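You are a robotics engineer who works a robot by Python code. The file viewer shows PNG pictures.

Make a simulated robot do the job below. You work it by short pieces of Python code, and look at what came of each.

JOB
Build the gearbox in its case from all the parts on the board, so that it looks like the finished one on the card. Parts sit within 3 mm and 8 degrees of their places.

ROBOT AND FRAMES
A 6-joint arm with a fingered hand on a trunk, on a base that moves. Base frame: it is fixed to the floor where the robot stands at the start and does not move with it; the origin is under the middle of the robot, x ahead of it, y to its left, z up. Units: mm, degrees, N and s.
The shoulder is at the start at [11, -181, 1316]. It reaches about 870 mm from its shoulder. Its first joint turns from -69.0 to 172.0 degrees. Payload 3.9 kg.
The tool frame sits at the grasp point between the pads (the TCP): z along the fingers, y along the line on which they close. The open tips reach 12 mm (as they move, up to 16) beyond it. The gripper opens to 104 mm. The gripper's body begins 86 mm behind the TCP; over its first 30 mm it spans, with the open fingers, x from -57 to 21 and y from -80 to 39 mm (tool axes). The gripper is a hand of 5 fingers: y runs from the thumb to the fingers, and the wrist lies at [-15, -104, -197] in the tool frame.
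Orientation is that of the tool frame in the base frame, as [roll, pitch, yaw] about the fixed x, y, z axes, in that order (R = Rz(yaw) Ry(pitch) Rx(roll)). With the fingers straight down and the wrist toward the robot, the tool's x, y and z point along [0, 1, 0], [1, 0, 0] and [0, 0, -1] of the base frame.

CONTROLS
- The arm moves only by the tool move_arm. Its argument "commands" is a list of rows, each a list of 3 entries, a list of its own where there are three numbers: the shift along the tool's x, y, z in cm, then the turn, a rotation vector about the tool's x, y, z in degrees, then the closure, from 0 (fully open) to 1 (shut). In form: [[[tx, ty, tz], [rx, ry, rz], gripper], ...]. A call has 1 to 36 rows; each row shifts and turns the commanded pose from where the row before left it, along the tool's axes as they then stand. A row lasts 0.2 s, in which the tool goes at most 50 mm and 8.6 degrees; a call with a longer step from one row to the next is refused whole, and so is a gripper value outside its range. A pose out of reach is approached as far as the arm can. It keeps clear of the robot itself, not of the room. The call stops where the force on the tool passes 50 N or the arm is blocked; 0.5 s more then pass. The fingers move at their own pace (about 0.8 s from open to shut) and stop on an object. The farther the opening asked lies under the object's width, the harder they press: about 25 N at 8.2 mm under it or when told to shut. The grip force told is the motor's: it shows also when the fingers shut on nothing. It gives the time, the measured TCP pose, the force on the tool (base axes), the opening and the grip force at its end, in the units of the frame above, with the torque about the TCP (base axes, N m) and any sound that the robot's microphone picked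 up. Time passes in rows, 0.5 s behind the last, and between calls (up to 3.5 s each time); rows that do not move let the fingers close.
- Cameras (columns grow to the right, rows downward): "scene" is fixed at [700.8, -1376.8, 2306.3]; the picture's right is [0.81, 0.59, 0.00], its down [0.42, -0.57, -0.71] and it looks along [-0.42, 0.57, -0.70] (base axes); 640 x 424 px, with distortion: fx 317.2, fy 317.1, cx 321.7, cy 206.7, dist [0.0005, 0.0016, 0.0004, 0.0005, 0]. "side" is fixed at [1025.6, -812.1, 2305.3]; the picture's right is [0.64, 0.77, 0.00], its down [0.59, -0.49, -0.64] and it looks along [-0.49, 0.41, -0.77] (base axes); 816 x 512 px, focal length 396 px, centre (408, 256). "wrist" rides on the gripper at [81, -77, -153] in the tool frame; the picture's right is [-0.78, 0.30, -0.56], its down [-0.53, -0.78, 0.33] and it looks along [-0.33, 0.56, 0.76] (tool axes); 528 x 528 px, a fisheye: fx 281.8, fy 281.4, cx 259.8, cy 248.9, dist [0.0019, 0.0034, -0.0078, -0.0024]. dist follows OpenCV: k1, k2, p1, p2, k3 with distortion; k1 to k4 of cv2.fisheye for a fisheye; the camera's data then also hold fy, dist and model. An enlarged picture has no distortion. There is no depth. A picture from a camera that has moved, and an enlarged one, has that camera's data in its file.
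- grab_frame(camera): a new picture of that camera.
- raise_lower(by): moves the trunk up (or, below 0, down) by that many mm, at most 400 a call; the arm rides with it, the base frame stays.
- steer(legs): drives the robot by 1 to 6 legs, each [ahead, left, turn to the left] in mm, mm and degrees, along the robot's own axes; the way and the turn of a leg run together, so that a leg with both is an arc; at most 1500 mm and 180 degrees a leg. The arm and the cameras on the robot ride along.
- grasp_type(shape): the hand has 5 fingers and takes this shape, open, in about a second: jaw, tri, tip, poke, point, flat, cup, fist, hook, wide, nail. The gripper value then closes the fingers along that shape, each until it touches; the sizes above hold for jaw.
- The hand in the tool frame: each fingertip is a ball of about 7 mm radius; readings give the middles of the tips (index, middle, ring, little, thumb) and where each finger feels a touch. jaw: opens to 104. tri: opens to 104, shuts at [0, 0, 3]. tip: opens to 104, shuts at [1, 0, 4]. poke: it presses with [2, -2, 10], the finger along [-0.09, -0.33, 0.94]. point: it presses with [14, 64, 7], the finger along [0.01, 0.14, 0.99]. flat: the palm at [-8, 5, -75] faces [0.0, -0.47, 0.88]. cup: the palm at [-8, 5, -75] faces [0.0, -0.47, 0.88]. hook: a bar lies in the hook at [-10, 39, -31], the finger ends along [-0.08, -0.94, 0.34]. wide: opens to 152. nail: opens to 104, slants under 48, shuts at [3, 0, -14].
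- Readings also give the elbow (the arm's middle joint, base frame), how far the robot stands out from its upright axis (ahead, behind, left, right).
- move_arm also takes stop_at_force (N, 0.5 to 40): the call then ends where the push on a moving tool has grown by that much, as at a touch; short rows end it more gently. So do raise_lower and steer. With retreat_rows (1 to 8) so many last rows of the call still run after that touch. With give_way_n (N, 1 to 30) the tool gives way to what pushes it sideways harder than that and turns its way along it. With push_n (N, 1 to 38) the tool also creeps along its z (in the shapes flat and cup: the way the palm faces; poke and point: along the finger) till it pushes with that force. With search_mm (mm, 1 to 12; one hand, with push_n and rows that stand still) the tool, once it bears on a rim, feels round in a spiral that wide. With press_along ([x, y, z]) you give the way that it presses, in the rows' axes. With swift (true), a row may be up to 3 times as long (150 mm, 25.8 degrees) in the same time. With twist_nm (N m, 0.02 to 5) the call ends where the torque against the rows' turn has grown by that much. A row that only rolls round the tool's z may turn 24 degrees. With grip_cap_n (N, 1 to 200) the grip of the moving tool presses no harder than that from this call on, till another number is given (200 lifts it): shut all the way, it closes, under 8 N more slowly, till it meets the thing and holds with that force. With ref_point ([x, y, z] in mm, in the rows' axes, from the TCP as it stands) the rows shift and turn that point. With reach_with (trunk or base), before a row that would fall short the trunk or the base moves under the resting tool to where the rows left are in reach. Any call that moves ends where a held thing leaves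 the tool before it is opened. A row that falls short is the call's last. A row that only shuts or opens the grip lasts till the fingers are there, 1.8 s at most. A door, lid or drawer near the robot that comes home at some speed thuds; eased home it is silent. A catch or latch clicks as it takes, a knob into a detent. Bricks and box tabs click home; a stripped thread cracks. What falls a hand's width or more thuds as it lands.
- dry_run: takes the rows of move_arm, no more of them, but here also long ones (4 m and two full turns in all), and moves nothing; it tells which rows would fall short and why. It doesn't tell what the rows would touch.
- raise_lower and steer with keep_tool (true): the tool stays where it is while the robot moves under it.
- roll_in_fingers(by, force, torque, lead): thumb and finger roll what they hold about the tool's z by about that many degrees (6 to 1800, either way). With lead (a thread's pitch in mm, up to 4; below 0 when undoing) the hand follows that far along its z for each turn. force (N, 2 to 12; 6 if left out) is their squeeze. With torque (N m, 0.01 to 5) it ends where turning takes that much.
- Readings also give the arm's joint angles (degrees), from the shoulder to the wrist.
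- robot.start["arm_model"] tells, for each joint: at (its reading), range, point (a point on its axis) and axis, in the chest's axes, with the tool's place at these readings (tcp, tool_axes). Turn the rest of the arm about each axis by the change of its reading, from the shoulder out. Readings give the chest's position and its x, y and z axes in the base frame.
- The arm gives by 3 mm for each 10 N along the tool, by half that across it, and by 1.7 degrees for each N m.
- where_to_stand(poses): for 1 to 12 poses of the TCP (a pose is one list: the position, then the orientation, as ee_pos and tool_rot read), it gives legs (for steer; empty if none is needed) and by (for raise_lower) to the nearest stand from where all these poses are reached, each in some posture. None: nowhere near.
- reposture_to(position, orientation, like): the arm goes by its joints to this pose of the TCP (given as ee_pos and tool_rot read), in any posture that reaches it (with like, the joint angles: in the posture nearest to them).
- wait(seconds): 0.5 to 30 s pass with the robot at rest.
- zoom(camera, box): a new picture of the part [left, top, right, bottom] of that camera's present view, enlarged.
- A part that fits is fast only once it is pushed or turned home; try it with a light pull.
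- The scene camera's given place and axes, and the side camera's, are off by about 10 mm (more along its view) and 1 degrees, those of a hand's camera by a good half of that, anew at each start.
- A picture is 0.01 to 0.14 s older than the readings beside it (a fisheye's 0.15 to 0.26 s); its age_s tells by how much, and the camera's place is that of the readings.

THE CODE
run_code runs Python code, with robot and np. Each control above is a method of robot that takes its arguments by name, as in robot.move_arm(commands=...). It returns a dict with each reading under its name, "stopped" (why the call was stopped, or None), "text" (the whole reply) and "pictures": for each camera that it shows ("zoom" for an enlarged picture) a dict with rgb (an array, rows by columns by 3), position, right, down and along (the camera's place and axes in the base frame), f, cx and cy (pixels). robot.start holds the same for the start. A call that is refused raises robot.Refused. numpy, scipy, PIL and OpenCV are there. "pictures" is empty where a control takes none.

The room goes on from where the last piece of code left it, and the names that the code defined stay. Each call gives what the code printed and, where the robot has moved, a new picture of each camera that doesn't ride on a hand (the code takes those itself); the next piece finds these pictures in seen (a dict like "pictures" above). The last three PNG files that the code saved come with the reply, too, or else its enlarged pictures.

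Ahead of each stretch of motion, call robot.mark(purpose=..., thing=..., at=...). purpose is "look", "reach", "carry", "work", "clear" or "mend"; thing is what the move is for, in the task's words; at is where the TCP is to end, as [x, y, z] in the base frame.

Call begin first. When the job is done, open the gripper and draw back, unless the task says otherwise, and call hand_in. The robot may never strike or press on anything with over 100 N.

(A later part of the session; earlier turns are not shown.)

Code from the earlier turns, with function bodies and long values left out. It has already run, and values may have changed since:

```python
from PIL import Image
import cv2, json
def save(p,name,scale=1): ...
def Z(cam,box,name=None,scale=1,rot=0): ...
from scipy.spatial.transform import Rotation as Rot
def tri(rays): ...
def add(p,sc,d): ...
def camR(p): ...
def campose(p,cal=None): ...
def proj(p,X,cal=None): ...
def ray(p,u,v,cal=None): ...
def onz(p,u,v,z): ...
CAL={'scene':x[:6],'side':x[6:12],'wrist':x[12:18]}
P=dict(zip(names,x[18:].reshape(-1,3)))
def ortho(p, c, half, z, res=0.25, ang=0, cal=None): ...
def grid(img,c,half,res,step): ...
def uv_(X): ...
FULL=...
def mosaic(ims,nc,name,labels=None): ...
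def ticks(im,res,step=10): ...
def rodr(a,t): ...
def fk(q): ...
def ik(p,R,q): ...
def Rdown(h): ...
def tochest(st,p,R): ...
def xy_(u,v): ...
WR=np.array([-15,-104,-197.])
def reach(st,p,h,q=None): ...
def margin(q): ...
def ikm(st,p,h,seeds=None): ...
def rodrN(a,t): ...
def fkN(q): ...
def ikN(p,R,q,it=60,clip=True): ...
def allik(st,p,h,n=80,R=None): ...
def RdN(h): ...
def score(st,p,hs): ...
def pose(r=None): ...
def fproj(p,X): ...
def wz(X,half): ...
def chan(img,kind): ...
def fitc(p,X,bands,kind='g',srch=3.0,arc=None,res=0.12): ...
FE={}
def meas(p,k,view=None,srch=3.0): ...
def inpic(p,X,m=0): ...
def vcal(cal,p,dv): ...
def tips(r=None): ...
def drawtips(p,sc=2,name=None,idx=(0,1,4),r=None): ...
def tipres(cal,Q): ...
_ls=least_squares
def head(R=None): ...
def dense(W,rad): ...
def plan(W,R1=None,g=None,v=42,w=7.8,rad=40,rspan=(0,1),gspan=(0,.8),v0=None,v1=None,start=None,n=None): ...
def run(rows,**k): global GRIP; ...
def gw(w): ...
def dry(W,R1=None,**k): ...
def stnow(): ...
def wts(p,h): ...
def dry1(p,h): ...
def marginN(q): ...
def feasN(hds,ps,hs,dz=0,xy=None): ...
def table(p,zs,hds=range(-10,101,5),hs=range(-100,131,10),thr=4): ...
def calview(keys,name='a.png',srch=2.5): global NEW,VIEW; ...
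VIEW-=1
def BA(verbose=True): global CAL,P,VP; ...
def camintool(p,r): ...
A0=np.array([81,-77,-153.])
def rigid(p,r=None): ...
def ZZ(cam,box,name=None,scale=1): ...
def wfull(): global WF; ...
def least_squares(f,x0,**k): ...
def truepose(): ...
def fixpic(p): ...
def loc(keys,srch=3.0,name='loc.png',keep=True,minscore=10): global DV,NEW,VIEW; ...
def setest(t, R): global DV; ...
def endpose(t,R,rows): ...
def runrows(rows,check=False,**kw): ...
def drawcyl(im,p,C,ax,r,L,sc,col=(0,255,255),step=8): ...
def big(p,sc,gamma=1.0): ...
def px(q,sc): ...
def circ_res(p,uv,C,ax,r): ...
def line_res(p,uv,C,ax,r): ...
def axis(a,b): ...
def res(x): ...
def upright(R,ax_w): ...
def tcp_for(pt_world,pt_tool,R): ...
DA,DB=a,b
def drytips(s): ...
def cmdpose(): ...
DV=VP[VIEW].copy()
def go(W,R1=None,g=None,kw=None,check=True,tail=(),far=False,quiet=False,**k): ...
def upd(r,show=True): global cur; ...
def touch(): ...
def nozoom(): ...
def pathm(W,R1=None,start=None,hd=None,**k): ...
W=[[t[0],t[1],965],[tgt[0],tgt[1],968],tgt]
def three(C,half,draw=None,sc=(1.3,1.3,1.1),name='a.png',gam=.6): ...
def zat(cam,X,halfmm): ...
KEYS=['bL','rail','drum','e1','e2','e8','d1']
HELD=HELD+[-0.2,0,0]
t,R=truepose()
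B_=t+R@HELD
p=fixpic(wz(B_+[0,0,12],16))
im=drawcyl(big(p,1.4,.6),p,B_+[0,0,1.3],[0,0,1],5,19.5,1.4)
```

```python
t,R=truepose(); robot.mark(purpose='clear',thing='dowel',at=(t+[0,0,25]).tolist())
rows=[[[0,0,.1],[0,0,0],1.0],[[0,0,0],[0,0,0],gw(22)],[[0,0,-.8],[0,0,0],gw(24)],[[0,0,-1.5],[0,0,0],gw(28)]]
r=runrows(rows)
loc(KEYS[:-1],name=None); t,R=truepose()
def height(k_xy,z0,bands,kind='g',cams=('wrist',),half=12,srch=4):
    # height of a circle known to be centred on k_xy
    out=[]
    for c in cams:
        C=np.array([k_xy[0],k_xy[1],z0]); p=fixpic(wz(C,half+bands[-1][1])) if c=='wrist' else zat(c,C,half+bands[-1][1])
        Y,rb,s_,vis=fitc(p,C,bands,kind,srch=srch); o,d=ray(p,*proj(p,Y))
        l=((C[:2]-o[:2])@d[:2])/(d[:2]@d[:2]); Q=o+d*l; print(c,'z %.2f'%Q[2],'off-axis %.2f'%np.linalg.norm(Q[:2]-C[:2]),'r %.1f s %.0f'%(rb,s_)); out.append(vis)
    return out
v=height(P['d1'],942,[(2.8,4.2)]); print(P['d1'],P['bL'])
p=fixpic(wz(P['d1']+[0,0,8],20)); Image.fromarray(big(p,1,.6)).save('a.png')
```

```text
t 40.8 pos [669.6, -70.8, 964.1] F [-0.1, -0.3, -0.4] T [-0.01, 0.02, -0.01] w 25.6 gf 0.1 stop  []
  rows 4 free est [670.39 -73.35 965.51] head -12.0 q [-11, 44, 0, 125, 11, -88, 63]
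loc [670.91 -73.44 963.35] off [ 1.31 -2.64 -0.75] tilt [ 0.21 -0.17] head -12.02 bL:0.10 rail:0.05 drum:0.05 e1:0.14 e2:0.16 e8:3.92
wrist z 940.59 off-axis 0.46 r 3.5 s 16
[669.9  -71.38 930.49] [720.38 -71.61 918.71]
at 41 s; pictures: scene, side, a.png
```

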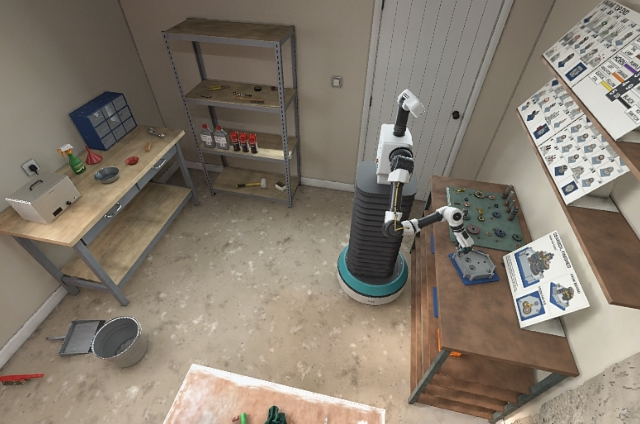

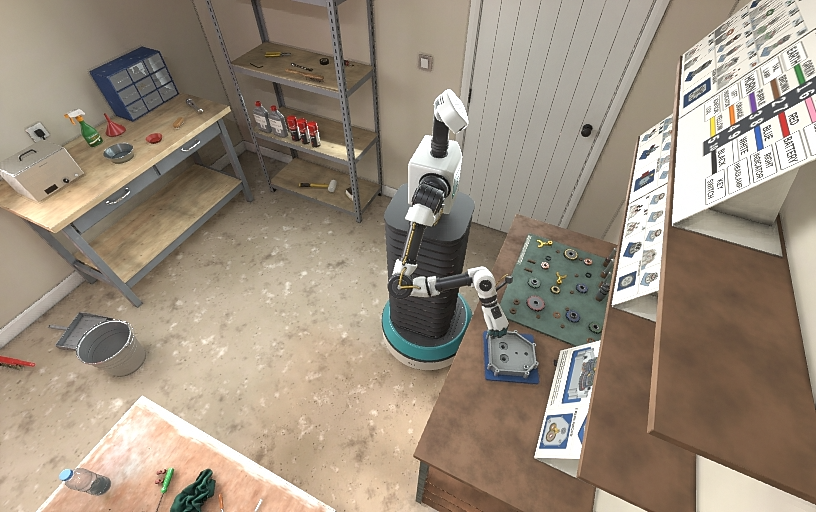

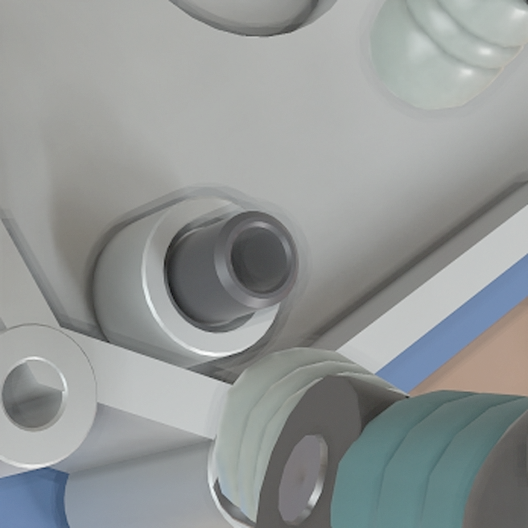

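```python
E1,e=tri([ray(DA,*px((611,428),1.8)),ray(DB,*px((619,449),1.5))]); dirE=np.array([np.cos(np.radians(-47.7)),np.sin(np.radians(-47.7)),0]); DC=E1-11*dirE; print(E1,DC)
def lean(h,ly=0,lx=0): return Rdown(h)@Rot.from_euler('y',ly,degrees=True).as_matrix()@Rot.from_euler('x',lx,degrees=True).as_matrix()
Re_=lean(-50,0,-3); print(Re_[:,1])
W=[[720,-45,975],[DC[0]-3,DC[1]-1,965],[DC[0]-3,DC[1]-1,915]]
print(pathm(W,Re_))
SP=np.array([770,165,895.5])
for h in(-50,-35,-20): print(h,pathm([[DC[0]-10,DC[1],915],[SP[0],SP[1],920],SP+[0,0,6]],lean(h,0,-3),start=(DC+[0,0,8],Re_)))
for ly in(38,-38): print(ly,lean(40,ly)[:,2],lean(40,ly)[:,0])
```

```text
[892.78  38.75 885.77] [885.38  46.89 885.77]
[ 0.64 -0.76  0.05]
[22, 20, 20, 18, 19, 27, 31, 22, 18]
-50 [19, 28, 19, 12, 8, 5, 4]
-35 [21, 26, 15, 6, 0, -4, -5]
-20 [22, 23, 11, 1, -5, -9, -11]
38 [-0.4   0.47 -0.79] [-0.51  0.6   0.62]
-38 [ 0.4  -0.47 -0.79] [-0.51  0.6  -0.62]
at 41 s; pictures: none, as the robot has not moved
```

```python
robot.mark(purpose='mend',thing='dowel',at=[float(DC[0]),float(DC[1]),893])
r=go(W,Re_,gw(28),far=True); touch()
loc(['bluH','grnS','wash1','red','drum','rail','e3','e2','e4','d2','bL'],srch=4)
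t,R=truepose()
DW=fixpic(wz(DC,26)); im=big(DW,1.4,.6); drawcyl(im,DW,E1-dirE*1.2,-dirE,5,19.6,1.4); Image.fromarray(im).save('a.png')
```

```text
t 43.8 pos [882.1, 45.6, 914.9] F [-0.2, 0.5, 1.4] T [-0.01, 0.03, -0.01] w 25.9 gf 0.1 stop  []
  rows 9 free est [882.38  45.89 915.  ] q [52, 8, 0, 31, -35, -74, 82]
  tips [[0.4, 20.8, 4.1], [-7.5, -4.2, -46.4], [0.1, -21.8, 2.9]]
loc [882.55  44.99 914.21] off [ 0.45 -0.61 -0.69] tilt [ 1.7  -2.19] head -50.08 drum:0.16 e3:0.19 e2:0.02
at 44 s; pictures: scene, side, loc.png, a.png
```

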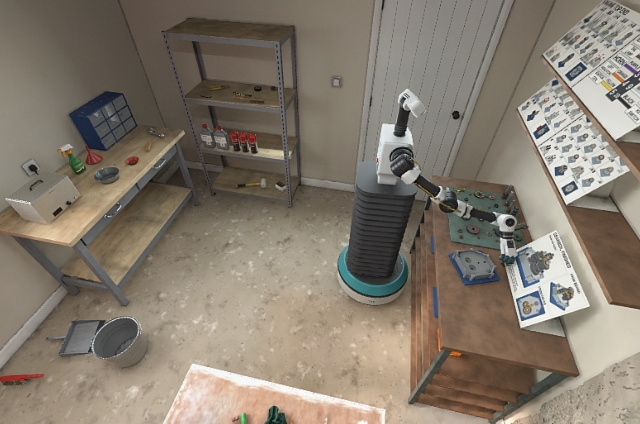

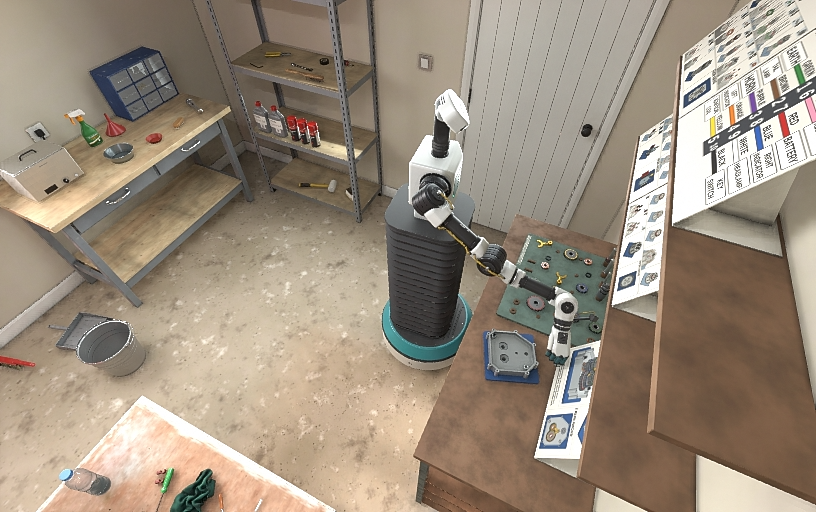

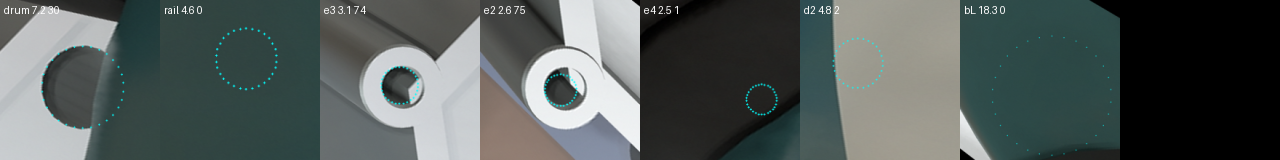

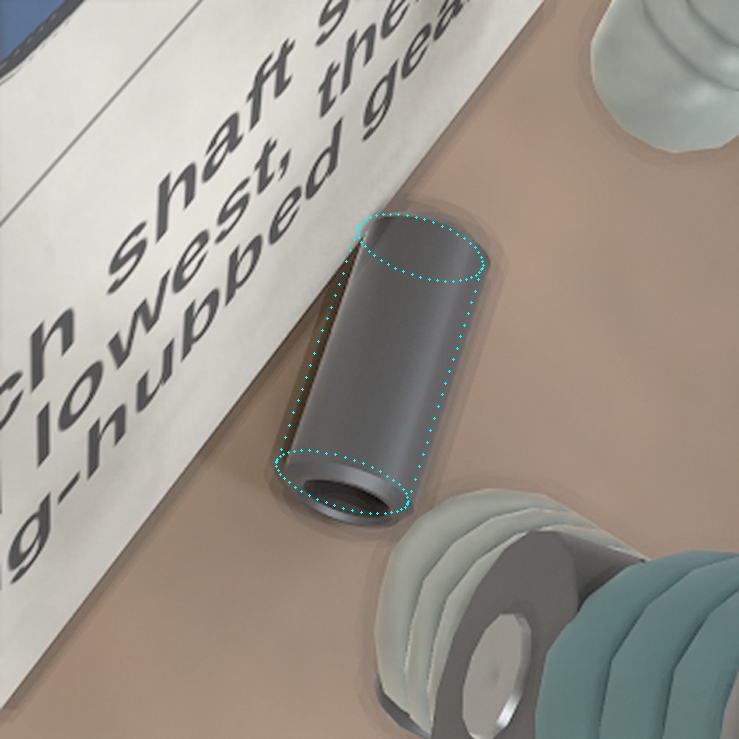

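```python
G_=DC-R@[2.8,-0.2,0]; G_[2]=892.2
r=go([G_+[0,0,10],G_],v=5,v1=2.5,rad=4,kw=dict(stop_at_force=3,grip_cap_n=6))
r=runrows([[[0,0,0],[0,0,0],1.0]],grip_cap_n=6); touch()
loc(['drum','e3','e2'],srch=3,name=None); t,R=truepose()
p=fixpic(wz(DC,26)); im=big(p,1.2,.6); drawcyl(im,p,E1-dirE*1.2,-dirE,5,19.6,1.2); Image.fromarray(im).save('a.png')
```

```text
t 45.6 pos [883.6, 44.8, 891.9] F [0.5, 0.1, 1.1] T [0.04, 0.02, 0.0] w 25.8 gf 0.0 stop stopped in row 5: the force on the tool changed by as much as was aske ['touch: [-, -, -, -, [2.8, -26.2, 11.2]]']
  rows 5 NOT free est [883.6  44.8 891.9] q [54, 8, 0, 23, -36, -69, 85]
t 46.9 pos [883.9, 44.7, 891.6] F [-0.7, -0.2, 0.5] T [-0.02, 0.0, 0.0] w 17.7 gf 3.0 stop  ['mean force: [-0.76, -0.26, 0.88]', 'touch: [[1.7, 9.7, 5.2], -, -, -, [1.4, -12.0, 4.1]]']
  rows 1 free est [883.6  44.8 891.9] head -50.2 q [54, 8, 0, 22, -36, -69, 85]
  tips [[1.2, 14.1, 4.5], [-7.7, -3.5, -53.0], [-0.3, -17.8, 2.9]]
loc [882.79  42.45 892.54] off [-1.11 -2.25  0.94] tilt [ 1.69 -2.29] head -50.21 e3:0.07 e2:0.04
at 47 s; pictures: scene, side, a.png
```

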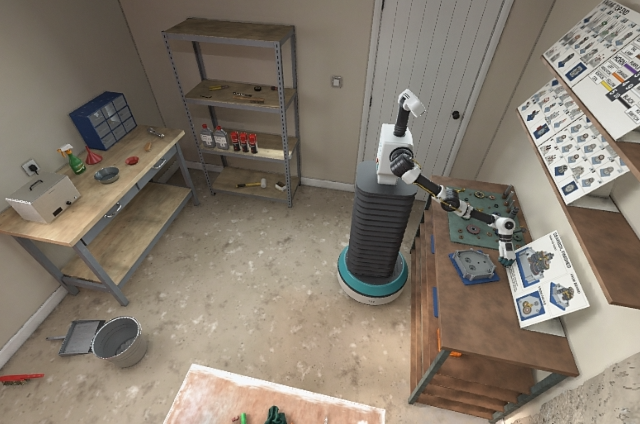

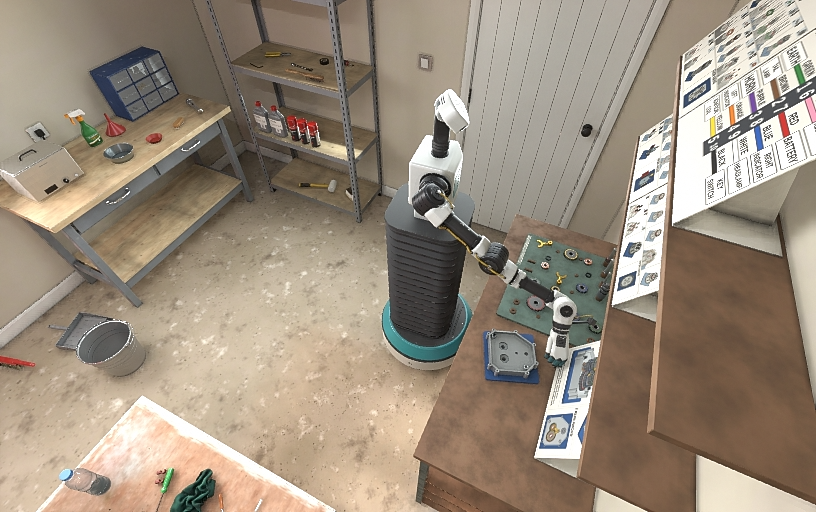

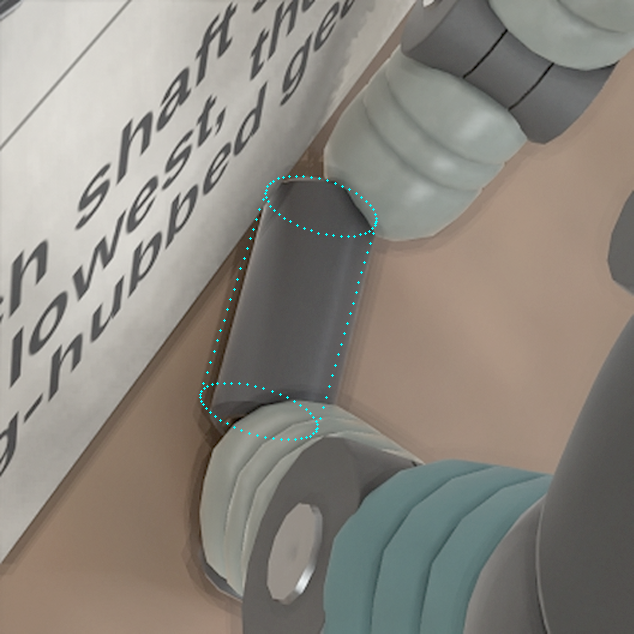

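```python
t,R=truepose(); Rh=lean(-50,0,0)
r=go([t+[-3,-1,5],t+[-32,18,7]],v=8,v0=3,rad=3,kw=dict(grip_cap_n=6)); touch()
loc(['drum','e3','e2','rail','e1'],srch=4,name=None); t,R=truepose()
p=fixpic(wz(t+R@[3,0,6],26)); im=big(p,1.2,.6); Image.fromarray(im).save('a.png')
```

```text
t 48.1 pos [870.3, 49.8, 897.2] F [-0.5, 0.1, 0.2] T [-0.03, 0.01, 0.01] w 0.7 gf 1.3 stop stopped in row 4: the held thing left the tool; the commanded pose is  []
  rows 6 NOT free est [870.3  49.8 897.2] q [49, 7, 0, 33, -35, -74, 83]
  tips [[1.5, 7.8, 4.4], [-8.6, -4.7, -46.4], [0.1, -8.2, 3.8]]
loc [868.56  48.51 897.36] off [-1.74 -1.29  0.16] tilt [ 1.47 -2.22] head -50.07 e3:0.11 e2:0.08
at 48 s; pictures: scene, side, a.png
```

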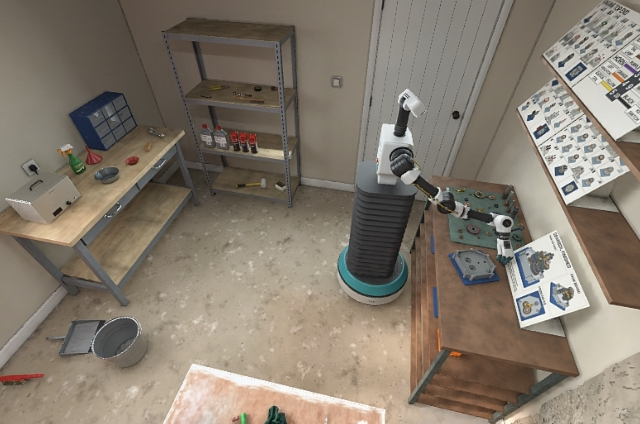

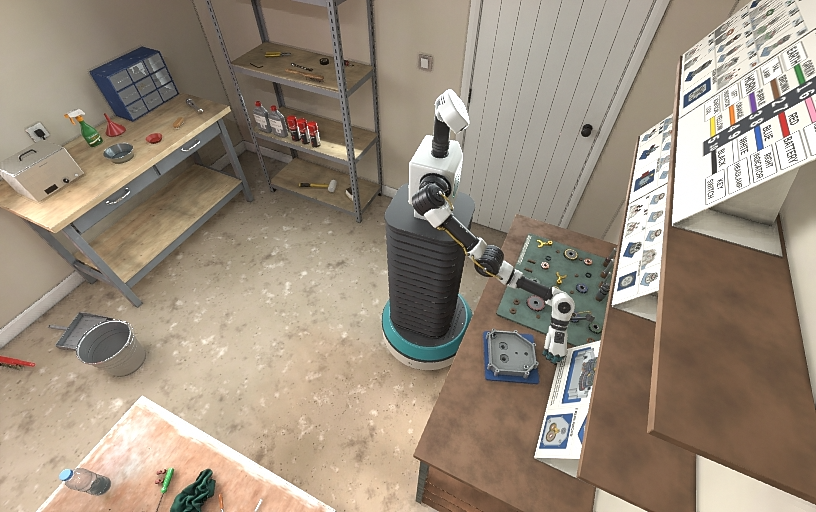

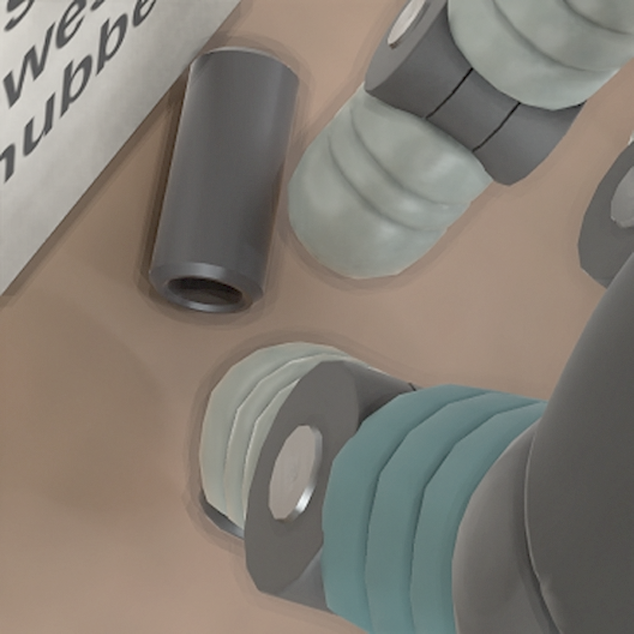

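```python
ZB=880.8
def lying(p,sc,near,far_l,far_r,near_l,near_r,z):
    N=onz(p,*px(near,sc),z); 
    def res(x):
        C=np.array([x[0],x[1],z]); ax=np.array([np.cos(x[2]),np.sin(x[2]),0])
        return [line_res(p,px(q,sc),C,ax,5) for q in(far_l,far_r,near_l,near_r)]+list((C-N)[:2]*.7)
    F=onz(p,*px((np.array(far_l)+far_r)/2,sc),z); s=_ls(res,[N[0],N[1],np.arctan2(*(F-N)[1::-1])])
    return np.array([s.x[0],s.x[1],z]),np.array([np.cos(s.x[2]),np.sin(s.x[2]),0]),np.degrees(s.x[2])
E2,dirE,aE=lying(p,1.2,(205,292),(187,75),(298,80),(152,262),(267,280),ZB+5); E1=E2+22*dirE; DC=E2+11*dirE
print(E2,E1,aE,uv_(E2),uv_(E1))
nrm=np.array([-dirE[1],dirE[0],0]); print(nrm)
for off in(7,8,9):
    for s_ in(-8,8):
        B_=DC-3*dirE+nrm*off+dirE*s_; print(off,s_,'u %.1f'%uv_(B_)[0],'z clear of card %.1f'%(882.7+(uv_(B_)[0]+8.5-832.9)/.53))
```

```text
[874.29  55.12 885.8 ] [891.42  41.31 885.8 ] -38.89283650418886 [ 815.68 -319.53  885.8 ] [ 825.36 -339.29  885.8 ]
[0.63 0.78 0.  ]
7 -8 u 822.0 z clear of card 878.1
7 8 u 829.0 z clear of card 891.4
8 -8 u 822.9 z clear of card 879.8
8 8 u 829.9 z clear of card 893.1
9 -8 u 823.8 z clear of card 881.5
9 8 u 830.8 z clear of card 894.8
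at 48 s; pictures: none, as the robot has not moved
```

```python
Rn=Rdown(-42); PIN=np.array([1,0,4.1]); B0_=DC-3*dirE
def at(off,z): Q=B0_+nrm*off; return tcp_for([Q[0],Q[1],z],PIN,Rn)
t,R=truepose(); GRIP=1.0
robot.mark(purpose='mend',thing='dowel',at=at(-12,889.2).tolist())
r=go([t+[0,0,10],at(9,903.5),at(9,896.5)],Rn,v=8,v1=3,rad=4,far=True)
loc(['drum','e3','e2','rail'],srch=4,name=None); t,R=truepose(); print((t+R@PIN-B0_)@np.array([dirE,nrm,[0,0,1]]).T)
p=fixpic(wz(DC,26)); im=big(p,1,.6); drawcyl(im,p,E1-dirE*1.2,-dirE,5,19.6,1); Image.fromarray(im).save('a.png')
```

```text
t 50.4 pos [885.4, 55.5, 901.0] F [-0.6, -0.5, 1.0] T [-0.01, 0.03, -0.04] w 0.0 gf 6.0 stop  []
  rows 5 free est [885.5   56.36 900.6 ] q [52, 8, 0, 31, -31, -69, 74]
loc [884.95  53.88 899.84] off [-0.45 -1.62 -1.16] tilt [-0.05  0.07] head -42.17 e3:0.04 e2:0.02
[1.13 6.72 9.94]
at 50 s; pictures: scene, side, a.png
```

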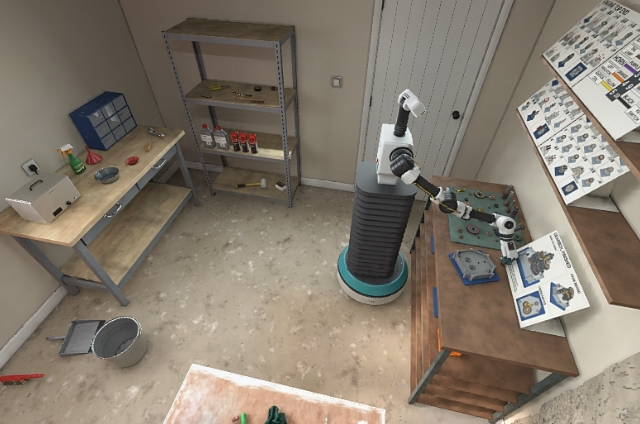

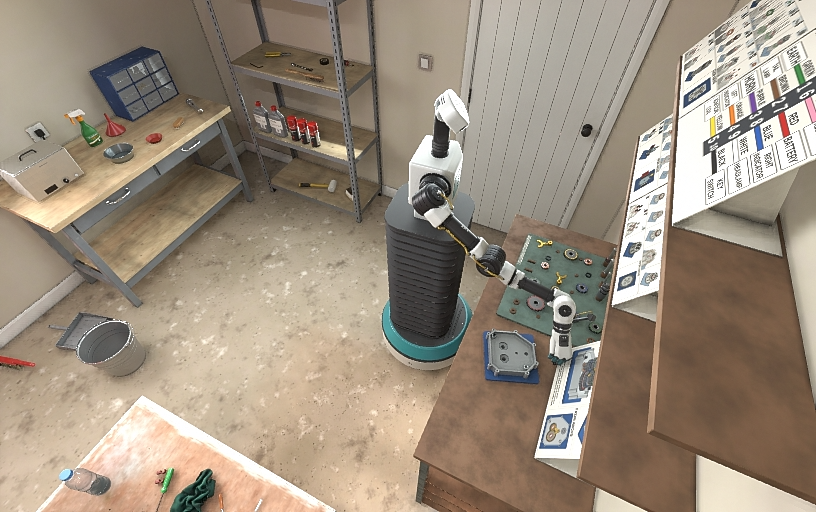

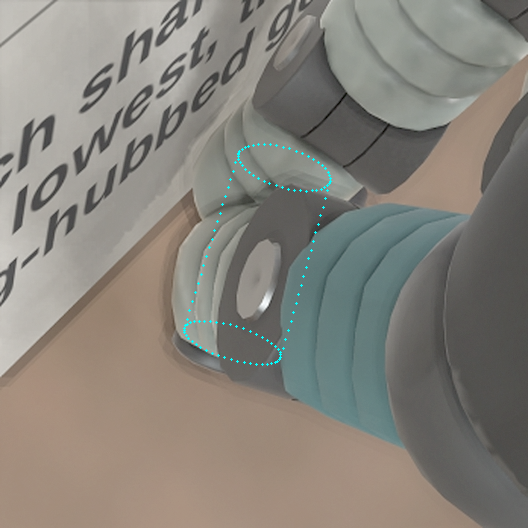

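```python
r=go([at(5.5,892.5),at(2.5,889.8),at(-11,889.6)],v=2.2,rad=1.5,kw=dict(stop_at_force=4)); touch()
loc(['drum','e3','e2','rail'],srch=4,name=None); t,R=truepose(); print((t+R@PIN-B0_)@np.array([dirE,nrm,[0,0,1]]).T)
ps=three(DC-22*nrm,34,sc=(1,1.2,1))
```

```text
t 53.0 pos [872.4, 43.6, 894.0] F [0.2, 0.7, 1.6] T [-0.03, -0.01, -0.01] w 0.0 gf 6.8 stop  []
  rows 10 free est [872.95  40.8  893.7 ] q [46, 9, 0, 39, -29, -72, 72]
  tips [[2.1, 4.0, 3.9], [-8.3, -5.0, -53.3], [-2.6, -6.2, 3.8]]
loc [873.16  41.3  893.74] off [ 0.76 -2.3  -0.26] tilt [0.03 0.12] head -42.17 e3:0.03 e2:0.02
[ -0.15 -10.47   3.84]
at 53 s; pictures: scene, side, a.png
```

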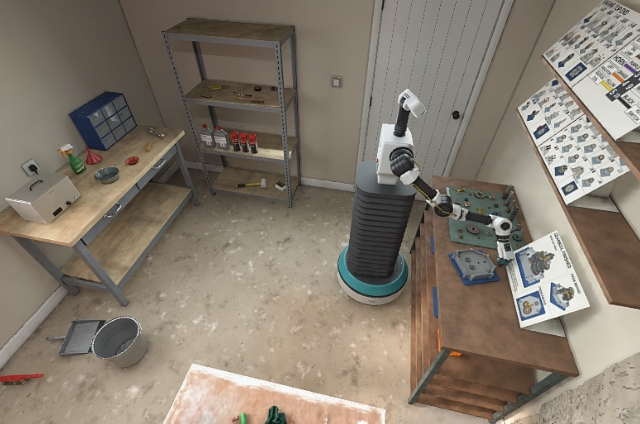

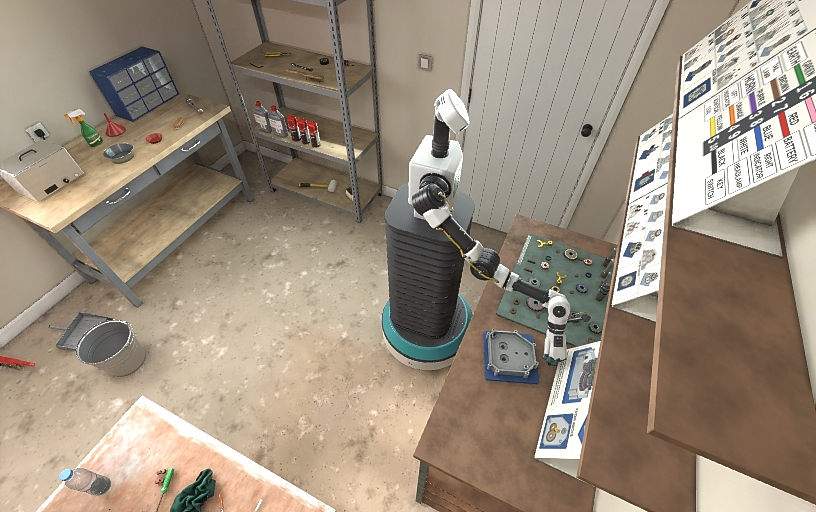

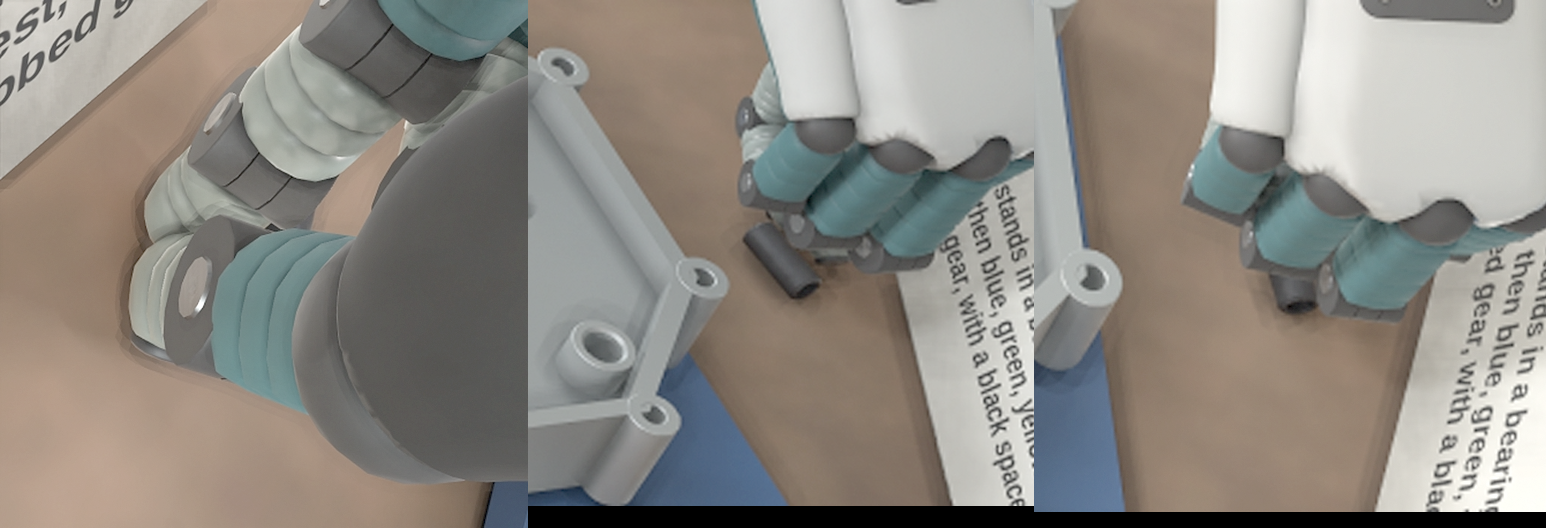

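```python
p=ps[1]; s_=1.2; im=big(p,s_); u=(proj(p,DC-22*nrm)[0]+.5)*s_; h=im.shape[0]; a=int(np.clip(u-h/2,0,im.shape[1]-h)); f=lambda x,y:(x-528+a,y)
E1,dn,aE=lying(p,1.2,f(806,289),f(747,246),f(773,226),f(788,293),f(815,274),ZB+5); dirE=-dn; E2=E1-22*dirE; DC=E1-11*dirE; aE=np.degrees(np.arctan2(dirE[1],dirE[0])); print(E1,E2,aE,uv_(DC))
im=big(p,2,.6); drawcyl(im,p,E1-dirE*1.2,-dirE,5,19.6,2); Image.fromarray(im[250:650,400:900]).save('a.png')
hp=aE+90
for L in(40,45,50):
    Rp=lean(hp,-L); GP=E1-15.5*dirE+[0,0,2]; tp_=tcp_for(GP,PIN,Rp)
    print(L,'cam',tp_+Rp@A0,'wrist',tp_+Rp@WR,pathm([t+[0,0,25],tp_+[0,0,25],tp_],Rp,rspan=(.2,.7)))
    for h in(10,30,46):
        Rq=lean(h,90-L); tq=P['d2']+[0,0,22]; print('   ',h,pathm([tp_+[0,0,70],tq+[0,0,15],tq],Rq,start=(tp_,Rp),rspan=(.15,.9)))
```

```text
[878.27  23.11 885.8 ] [860.31  35.82 885.8 ] -35.27680864865731 [ 800.3  -340.67  885.8 ]
40 cam [688.68  62.92 956.72] wrist [ 710.03   14.74 1052.14] [30, 28, 25, 22, 19, 17, 15, 14, 13, 13, 13, 14, 15, 16, 18, 17]
    10 [18, 22, 27, 33, 40, 41, 37, 34, 30, 27, 25, 22, 20, 19, 18, 18]
    30 [18, 23, 30, 37, 43, 39, 36, 33, 30, 29, 28, 27, -99, -99, -99]
    46 [18, 23, 31, 39, 43, 40, 37, 35, 33, 25, -99, -99, -99, -99, -99]
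45 cam [684.28  66.03 942.32] wrist [ 698.7    22.75 1041.31] [30, 28, 25, 21, 19, 16, 14, 12, 11, 10, 10, 10, 11, 13, 14, 13]
    10 [14, 18, 23, 29, 35, 42, 39, 36, 32, 29, 26, 23, 21, 19, 17, 18]
    30 [14, 19, 25, 33, 40, 41, 37, 34, 31, 29, 27, 26, 25, -99, -99]
    46 [14, 19, 26, 34, 42, 41, 37, 35, 33, 32, 19, -99, -99, -99, -99]
50 cam [680.92  68.41 927.5 ] wrist [ 688.18   30.19 1029.32] [30, 28, 24, 21, 18, 15, 13, 10, 9, 8, 7, 7, 8, 9, 10, 10]
    10 [11, 14, 18, 24, 30, 37, 42, 38, 34, 31, 27, 24, 21, 19, 17, 18]
    30 [11, 15, 21, 28, 36, 43, 39, 35, 32, 29, 27, 26, 25, 25, 22]
    46 [11, 15, 22, 29, 38, 42, 39, 35, 33, 32, 31, -99, -99, -99, -99]
at 53 s; pictures: a.png
```

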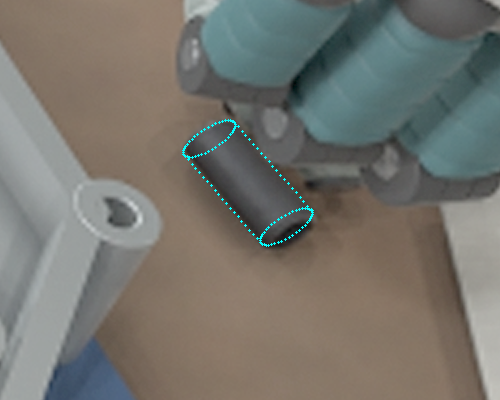

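```python
L=38; Rp=lean(50,-L); PIN=np.array([1,0,3.6]); GP=E1-15.5*dirE; GP[2]=ZB+7.6
tp_=tcp_for(GP,PIN,Rp); print(tp_)
print(pathm([tp_+[0,0,70],P['d2']+[0,0,37],P['d2']+[0,0,15]],lean(8,90-L),start=(tp_,Rp),rspan=(.15,.9)))
t,R=truepose(); robot.mark(purpose='mend',thing='dowel',at=tp_.tolist())
r=go([t+[1,1,62],tp_+[0,0,62],tp_+[0,0,16]],Rp,gw(20),rspan=(.22,.72),gspan=(.3,.7),rad=10,v=20,far=True); touch()
loc(['drum','e3','e2','rail','e4','d2','bL','bR','bluH','grnS','wash1'],srch=4); t,R=truepose()
ps=three(DC,30,lambda im,p,s_:drawcyl(im,p,E1-dirE*1.2,-dirE,5,19.6,s_),sc=(1.1,1.2,1))
```

```text
[864.52  32.98 891.85]
[17, 21, 26, 33, 39, 41, 37, 33, 30, 27, 24, 21, 19, 18, 18, 19]
t 57.1 pos [861.5, 33.8, 908.9] F [-0.7, 0.1, 0.8] T [0.0, -0.02, 0.03] w 17.3 gf 0.0 stop  []
  rows 16 free est [864.52  32.98 907.85] q [23, 16, 0, 77, -1, -51, -32]
  tips [[-0.4, 15.5, 4.3], [-9.0, -4.0, -47.0], [0.5, -17.8, 2.7]]
loc [864.16  30.85 908.93] off [ 2.66 -2.95  0.03] tilt [ 27.21 -22.12] head 50.39 drum:1.56 e3:1.35 e2:0.14 rail:1.47 e4:5.17 d2:1.01 grnS:0.09
at 57 s; pictures: scene, side, loc.png, a.png
```

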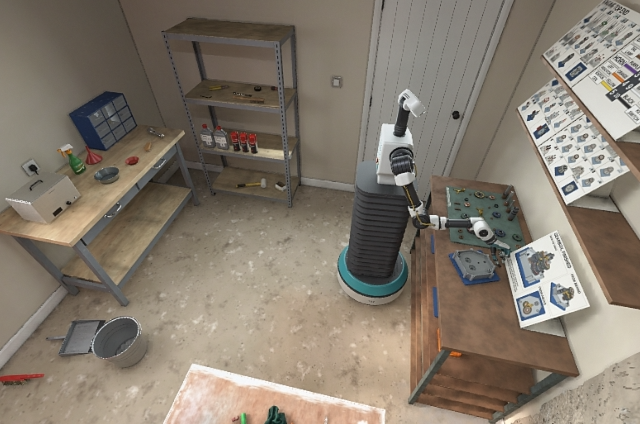

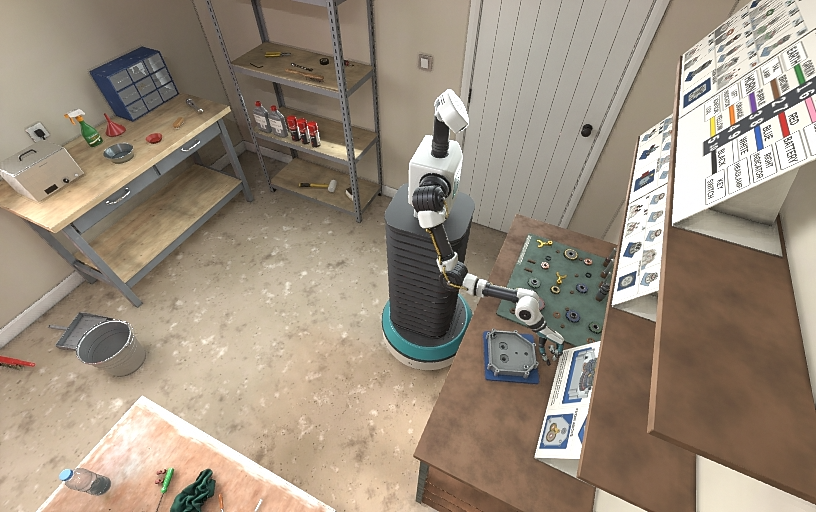

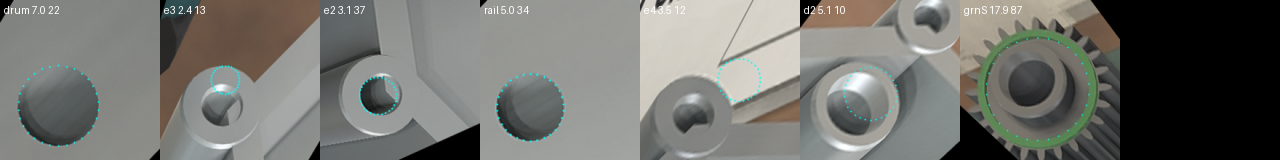

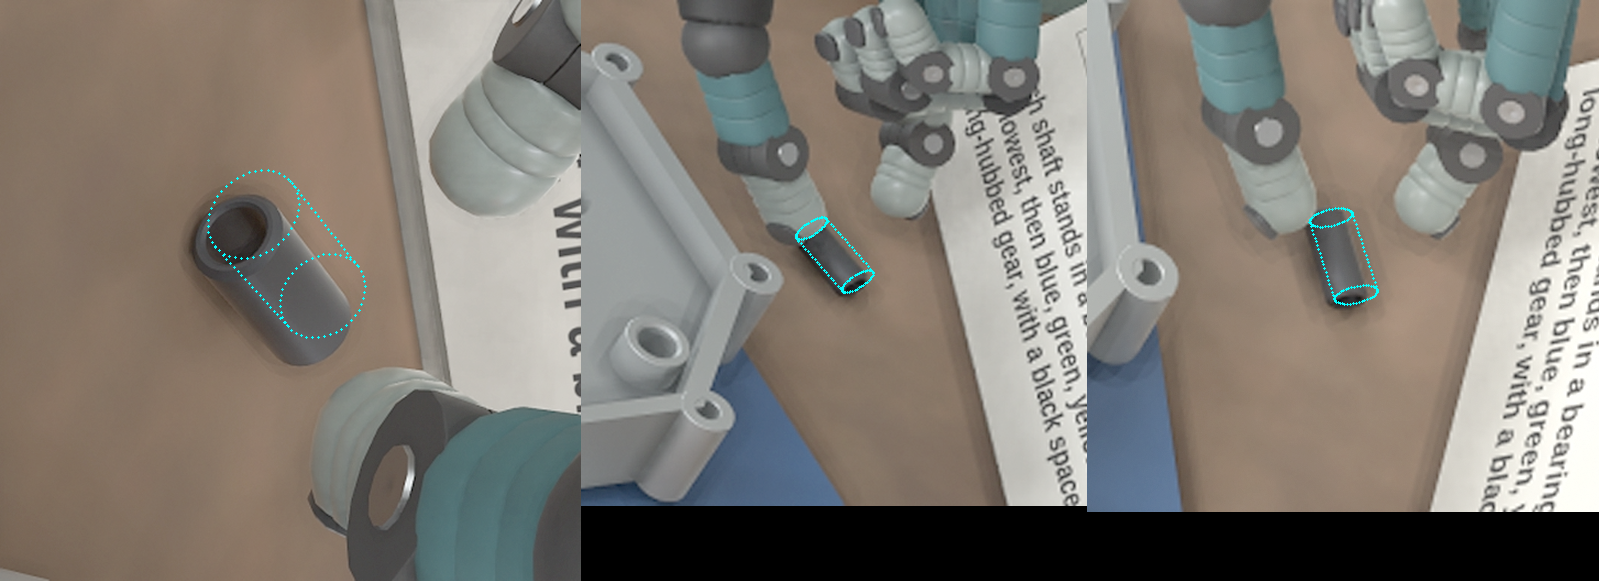

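```python
def loc(keys,srch=3.0,name='loc.png',minscore=10,iters=1):
    global DV,VIEW,NEW
    wfull(); VIEW+=1; pics={}
    for k in keys:
        p=wz(P[k],FE[k][0][-1][1]+9)
        if p is not None and inpic(p,P[k],10): pics[k]=p
    for it in range(iters):
        NEW=[]
        for k,p in pics.items():
            o=meas(fixpic(p),k,VIEW,srch=srch if it==0 else 2.); o['p']=p; NEW.append(o)
        use=[o for o in NEW if o['s']>minscore]
        def res(d):
            r=[d/[1.5,1.5,1.5,.15,.15,.15]]
            for o in use: r.append((proj(o['p'],P[o['k']],{'wrist':CAL['wrist']+d})-o['uv'])*np.linalg.norm(P[o['k']]-o['p']['position'])/o['p']['f']/.15)
            return np.concatenate(r)
        s=_ls(res,_ls(res,np.zeros(6),loss='soft_l1').x,loss='cauchy',f_scale=2.); DV=s.x
    for o,e in zip(use,s.fun[6:].reshape(-1,2)): o['e']=np.linalg.norm(e)*.15
    if name: mosaic([cv2.resize(o['vis'],(140,140),interpolation=cv2.INTER_AREA) for o in NEW],min(10,len(NEW)),name,['%s %.1f %.0f'%(o['k'],o['r'],o['s']) for o in NEW])
    t,R=truepose(); print('loc',t,'off',t-pose()[0],'tilt',np.degrees(R[:2,2]),'head %.2f'%head(R),' '.join('%s:%.2f'%(o['k'],o['e']) for o in use))
    NEW=[o for o in use if o['e']<.6]
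    return t,R
loc(['drum','e2','rail','grnS'],srch=6,name=None,iters=2); loc(['drum','e3','e2','rail','e4','d2','grnS'],srch=2,iters=2); t,R=truepose()
p=fixpic(wz(DC,24)); Image.fromarray(drawcyl(big(p,1.2,.6),p,E1-dirE*1.2,-dirE,5,19.6,1.2)).save('a.png')
```

```text
loc [863.52  32.16 910.16] off [ 2.02 -1.64  1.26] tilt [ 26.92 -22.57] head 50.03 drum:0.33 e2:0.14 rail:0.91 grnS:0.07
loc [863.72  31.8  910.12] off [ 2.22 -2.    1.22] tilt [ 27.08 -22.5 ] head 50.14 drum:0.57 e3:0.09 e2:0.11 rail:0.88 e4:0.60 d2:1.72 grnS:0.04
at 57 s; pictures: loc.png, a.png
```

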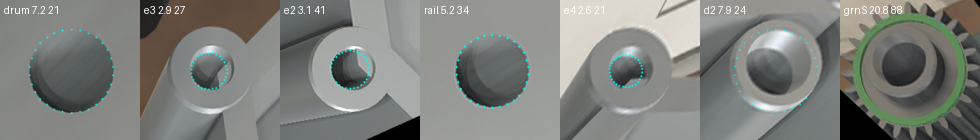

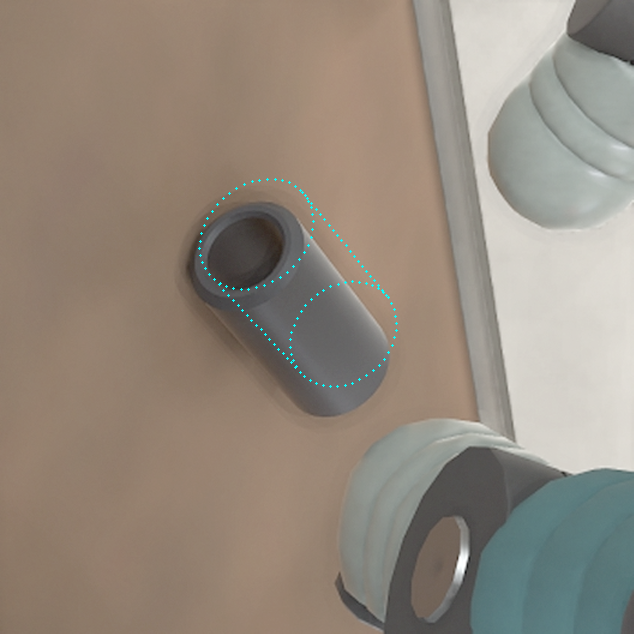

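```python
def cropoff(p,C,s_):
    h=int(round(p['rgb'].shape[0]*s_)); w=int(round(p['rgb'].shape[1]*s_)); u=(proj(p,C)[0]+.5)*s_; return int(np.clip(u-h/2,0,w-h))
a1=cropoff(ps[1],DC,1.2)-581; a2=cropoff(ps[2],DC,1)-1087
def ptres(p,uv,X):
    o,d=ray(p,*uv); return np.cross(X-o,d)
def res(x):
    C=x[:3]; ax=np.array([np.cos(x[3]),np.sin(x[3]),0])
    r=list(ptres(p,px((243,253),1.2),C-22*ax)/.2)+[line_res(p,px(q,1.2),C,ax,5)/.2 for q in((330,262),(380,338),(240,330),(295,398))]
    r+=list(ptres(ps[2],px((1352+a2,297),1),C)/.3)+[line_res(ps[2],px((x_+a2,y_),1),C,ax,5)/.3 for x_,y_ in((1311,240),(1325,292),(1355,235),(1373,288))]
    r+=list(ptres(ps[1],px((859+a1,284),1.2),C)/.3); return r
s=_ls(res,[*E1,np.radians(aE)]); print(s.x[:3],np.degrees(s.x[3]),s.fun.round(1))
E1=s.x[:3]; dirE=np.array([np.cos(s.x[3]),np.sin(s.x[3]),0]); DC=E1-11*dirE
```

```text
[877.19  21.44 885.95] -35.71164154767685 [-1.1  0.5 -2.1 -2.3 -6.3 -1.4  1.1  3.1  0.2 -0.2 -2.4 -0.7  2.5  3.3  3.5 -1.7 -1.3]
at 57 s; pictures: none, as the robot has not moved
```

```python
GP=E1-15.5*dirE; GP[2]=ZB+6.0; tp_=tcp_for(GP,[1,-1.3,3.6],R)
r=go([tp_+[0,0,10],tp_],v=3.5,v1=1.5,rad=2,kw=dict(stop_at_force=3,grip_cap_n=7))
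r=runrows([[[0,0,0],[0,0,0],1.0]]*2,grip_cap_n=7); touch()
ps=three(DC,22,sc=(1.1,1.2,1))
```

```text
t 59.1 pos [865.5, 34.3, 892.0] F [-0.4, -0.3, 0.8] T [0.01, -0.04, -0.03] w 18.3 gf 0.2 stop stopped in row 6: the force on the tool changed by as much as was aske ['touch: [-, -, -, -, [3.6, -21.3, 12.5]]']
  rows 6 NOT free est [865.5  34.3 892. ] q [23, 15, 0, 74, -2, -48, -32]
t 60.0 pos [864.2, 35.0, 892.3] F [0.9, 0.6, 2.8] T [0.03, -0.05, 0.0] w 2.2 gf 5.7 stop  ['mean force: [0.09, 0.17, 1.63]', 'touch: [[2.9, 9.2, 9.8], -, -, -, [1.4, -3.6, 4.4]]']
  rows 2 free est [865.5  34.3 892. ] head 50.1 q [23, 15, 0, 74, -2, -48, -32]
  tips [[0.5, 10.1, 5.3], [-9.0, -4.0, -47.0], [-0.7, -10.2, 3.3]]
at 60 s; pictures: scene, side, a.png
```

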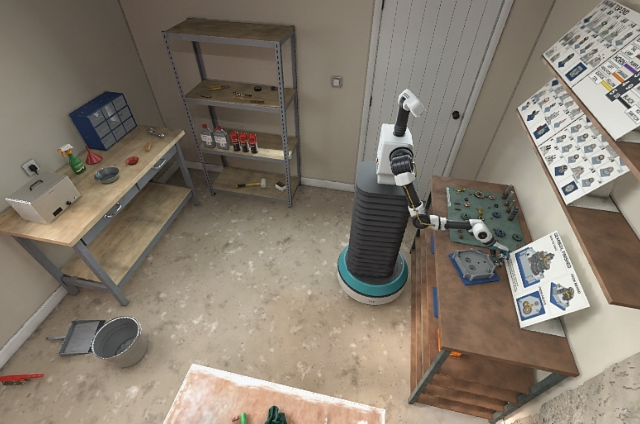

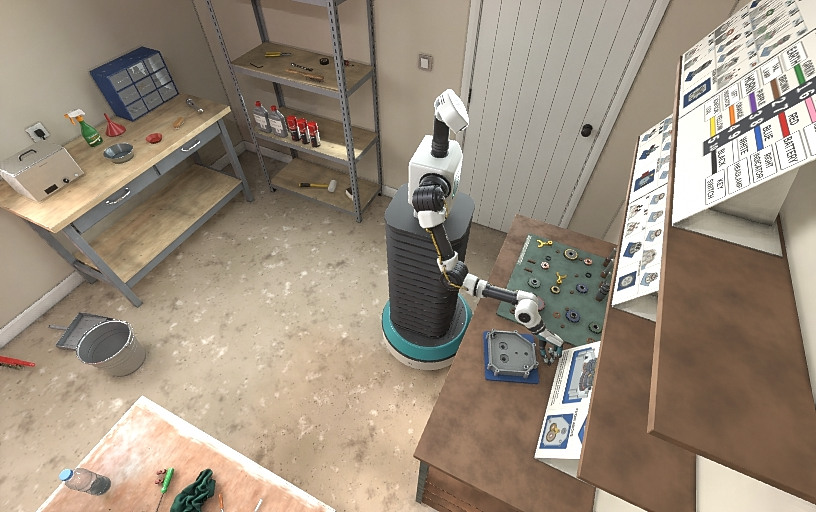

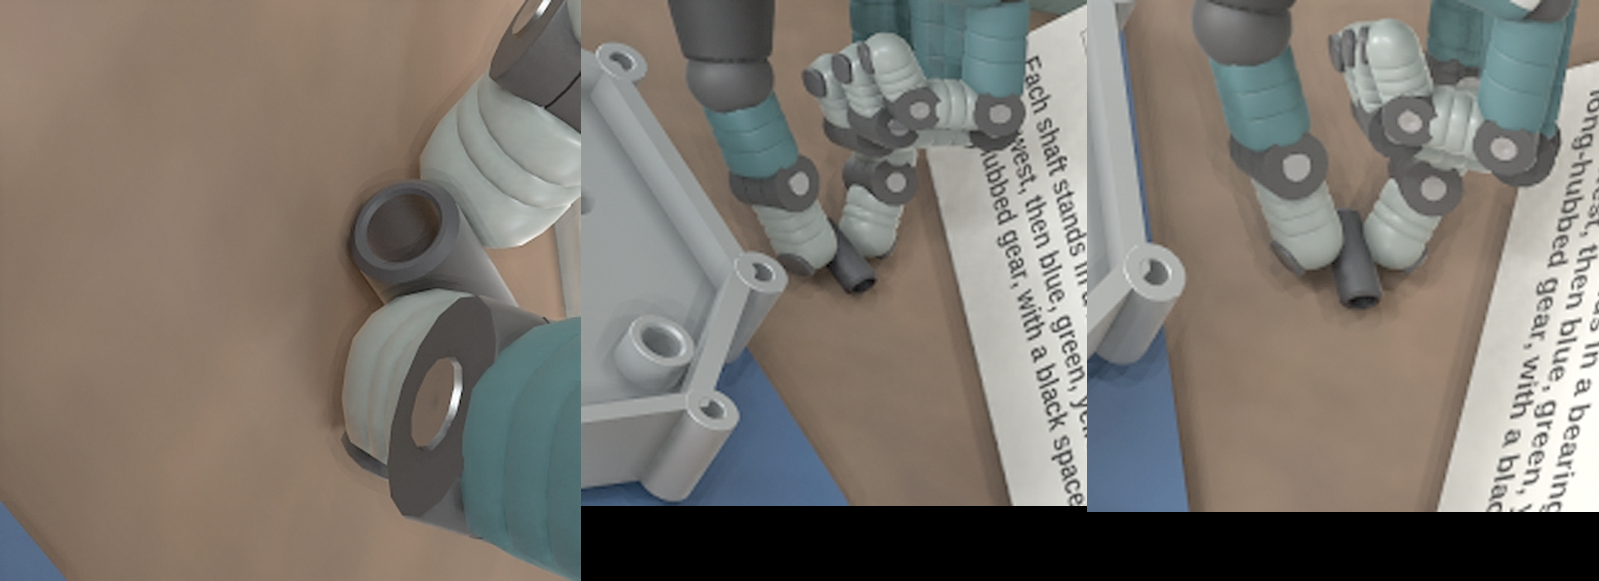

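```python
t,R=truepose(); r=go([t+[0,0,6]],v=2,kw=dict(grip_cap_n=7)); touch()
loc(['drum','e3','e2','rail','grnS'],srch=5,iters=2,name=None); t,R=truepose()
CC=DC+[0,0,5]; ps=three(CC,17,sc=(1.2,1.5,1.25))
```

```text
t 61.3 pos [864.4, 34.0, 898.4] F [0.3, -0.1, 1.7] T [-0.03, 0.01, 0.01] w 3.3 gf 0.0 stop  []
  rows 4 free est [865.5  34.3 898. ] q [23, 15, 0, 75, -1, -49, -32]
  tips [[1.9, 3.8, 2.9], [-9.1, -2.6, -56.4], [0.1, -4.9, 2.0]]
loc [865.56  32.33 897.27] off [ 1.16 -1.67 -1.13] tilt [ 27.18 -22.42] head 50.16 drum:0.21 e3:0.30 rail:0.04 grnS:0.01
at 61 s; pictures: scene, side, a.png
```

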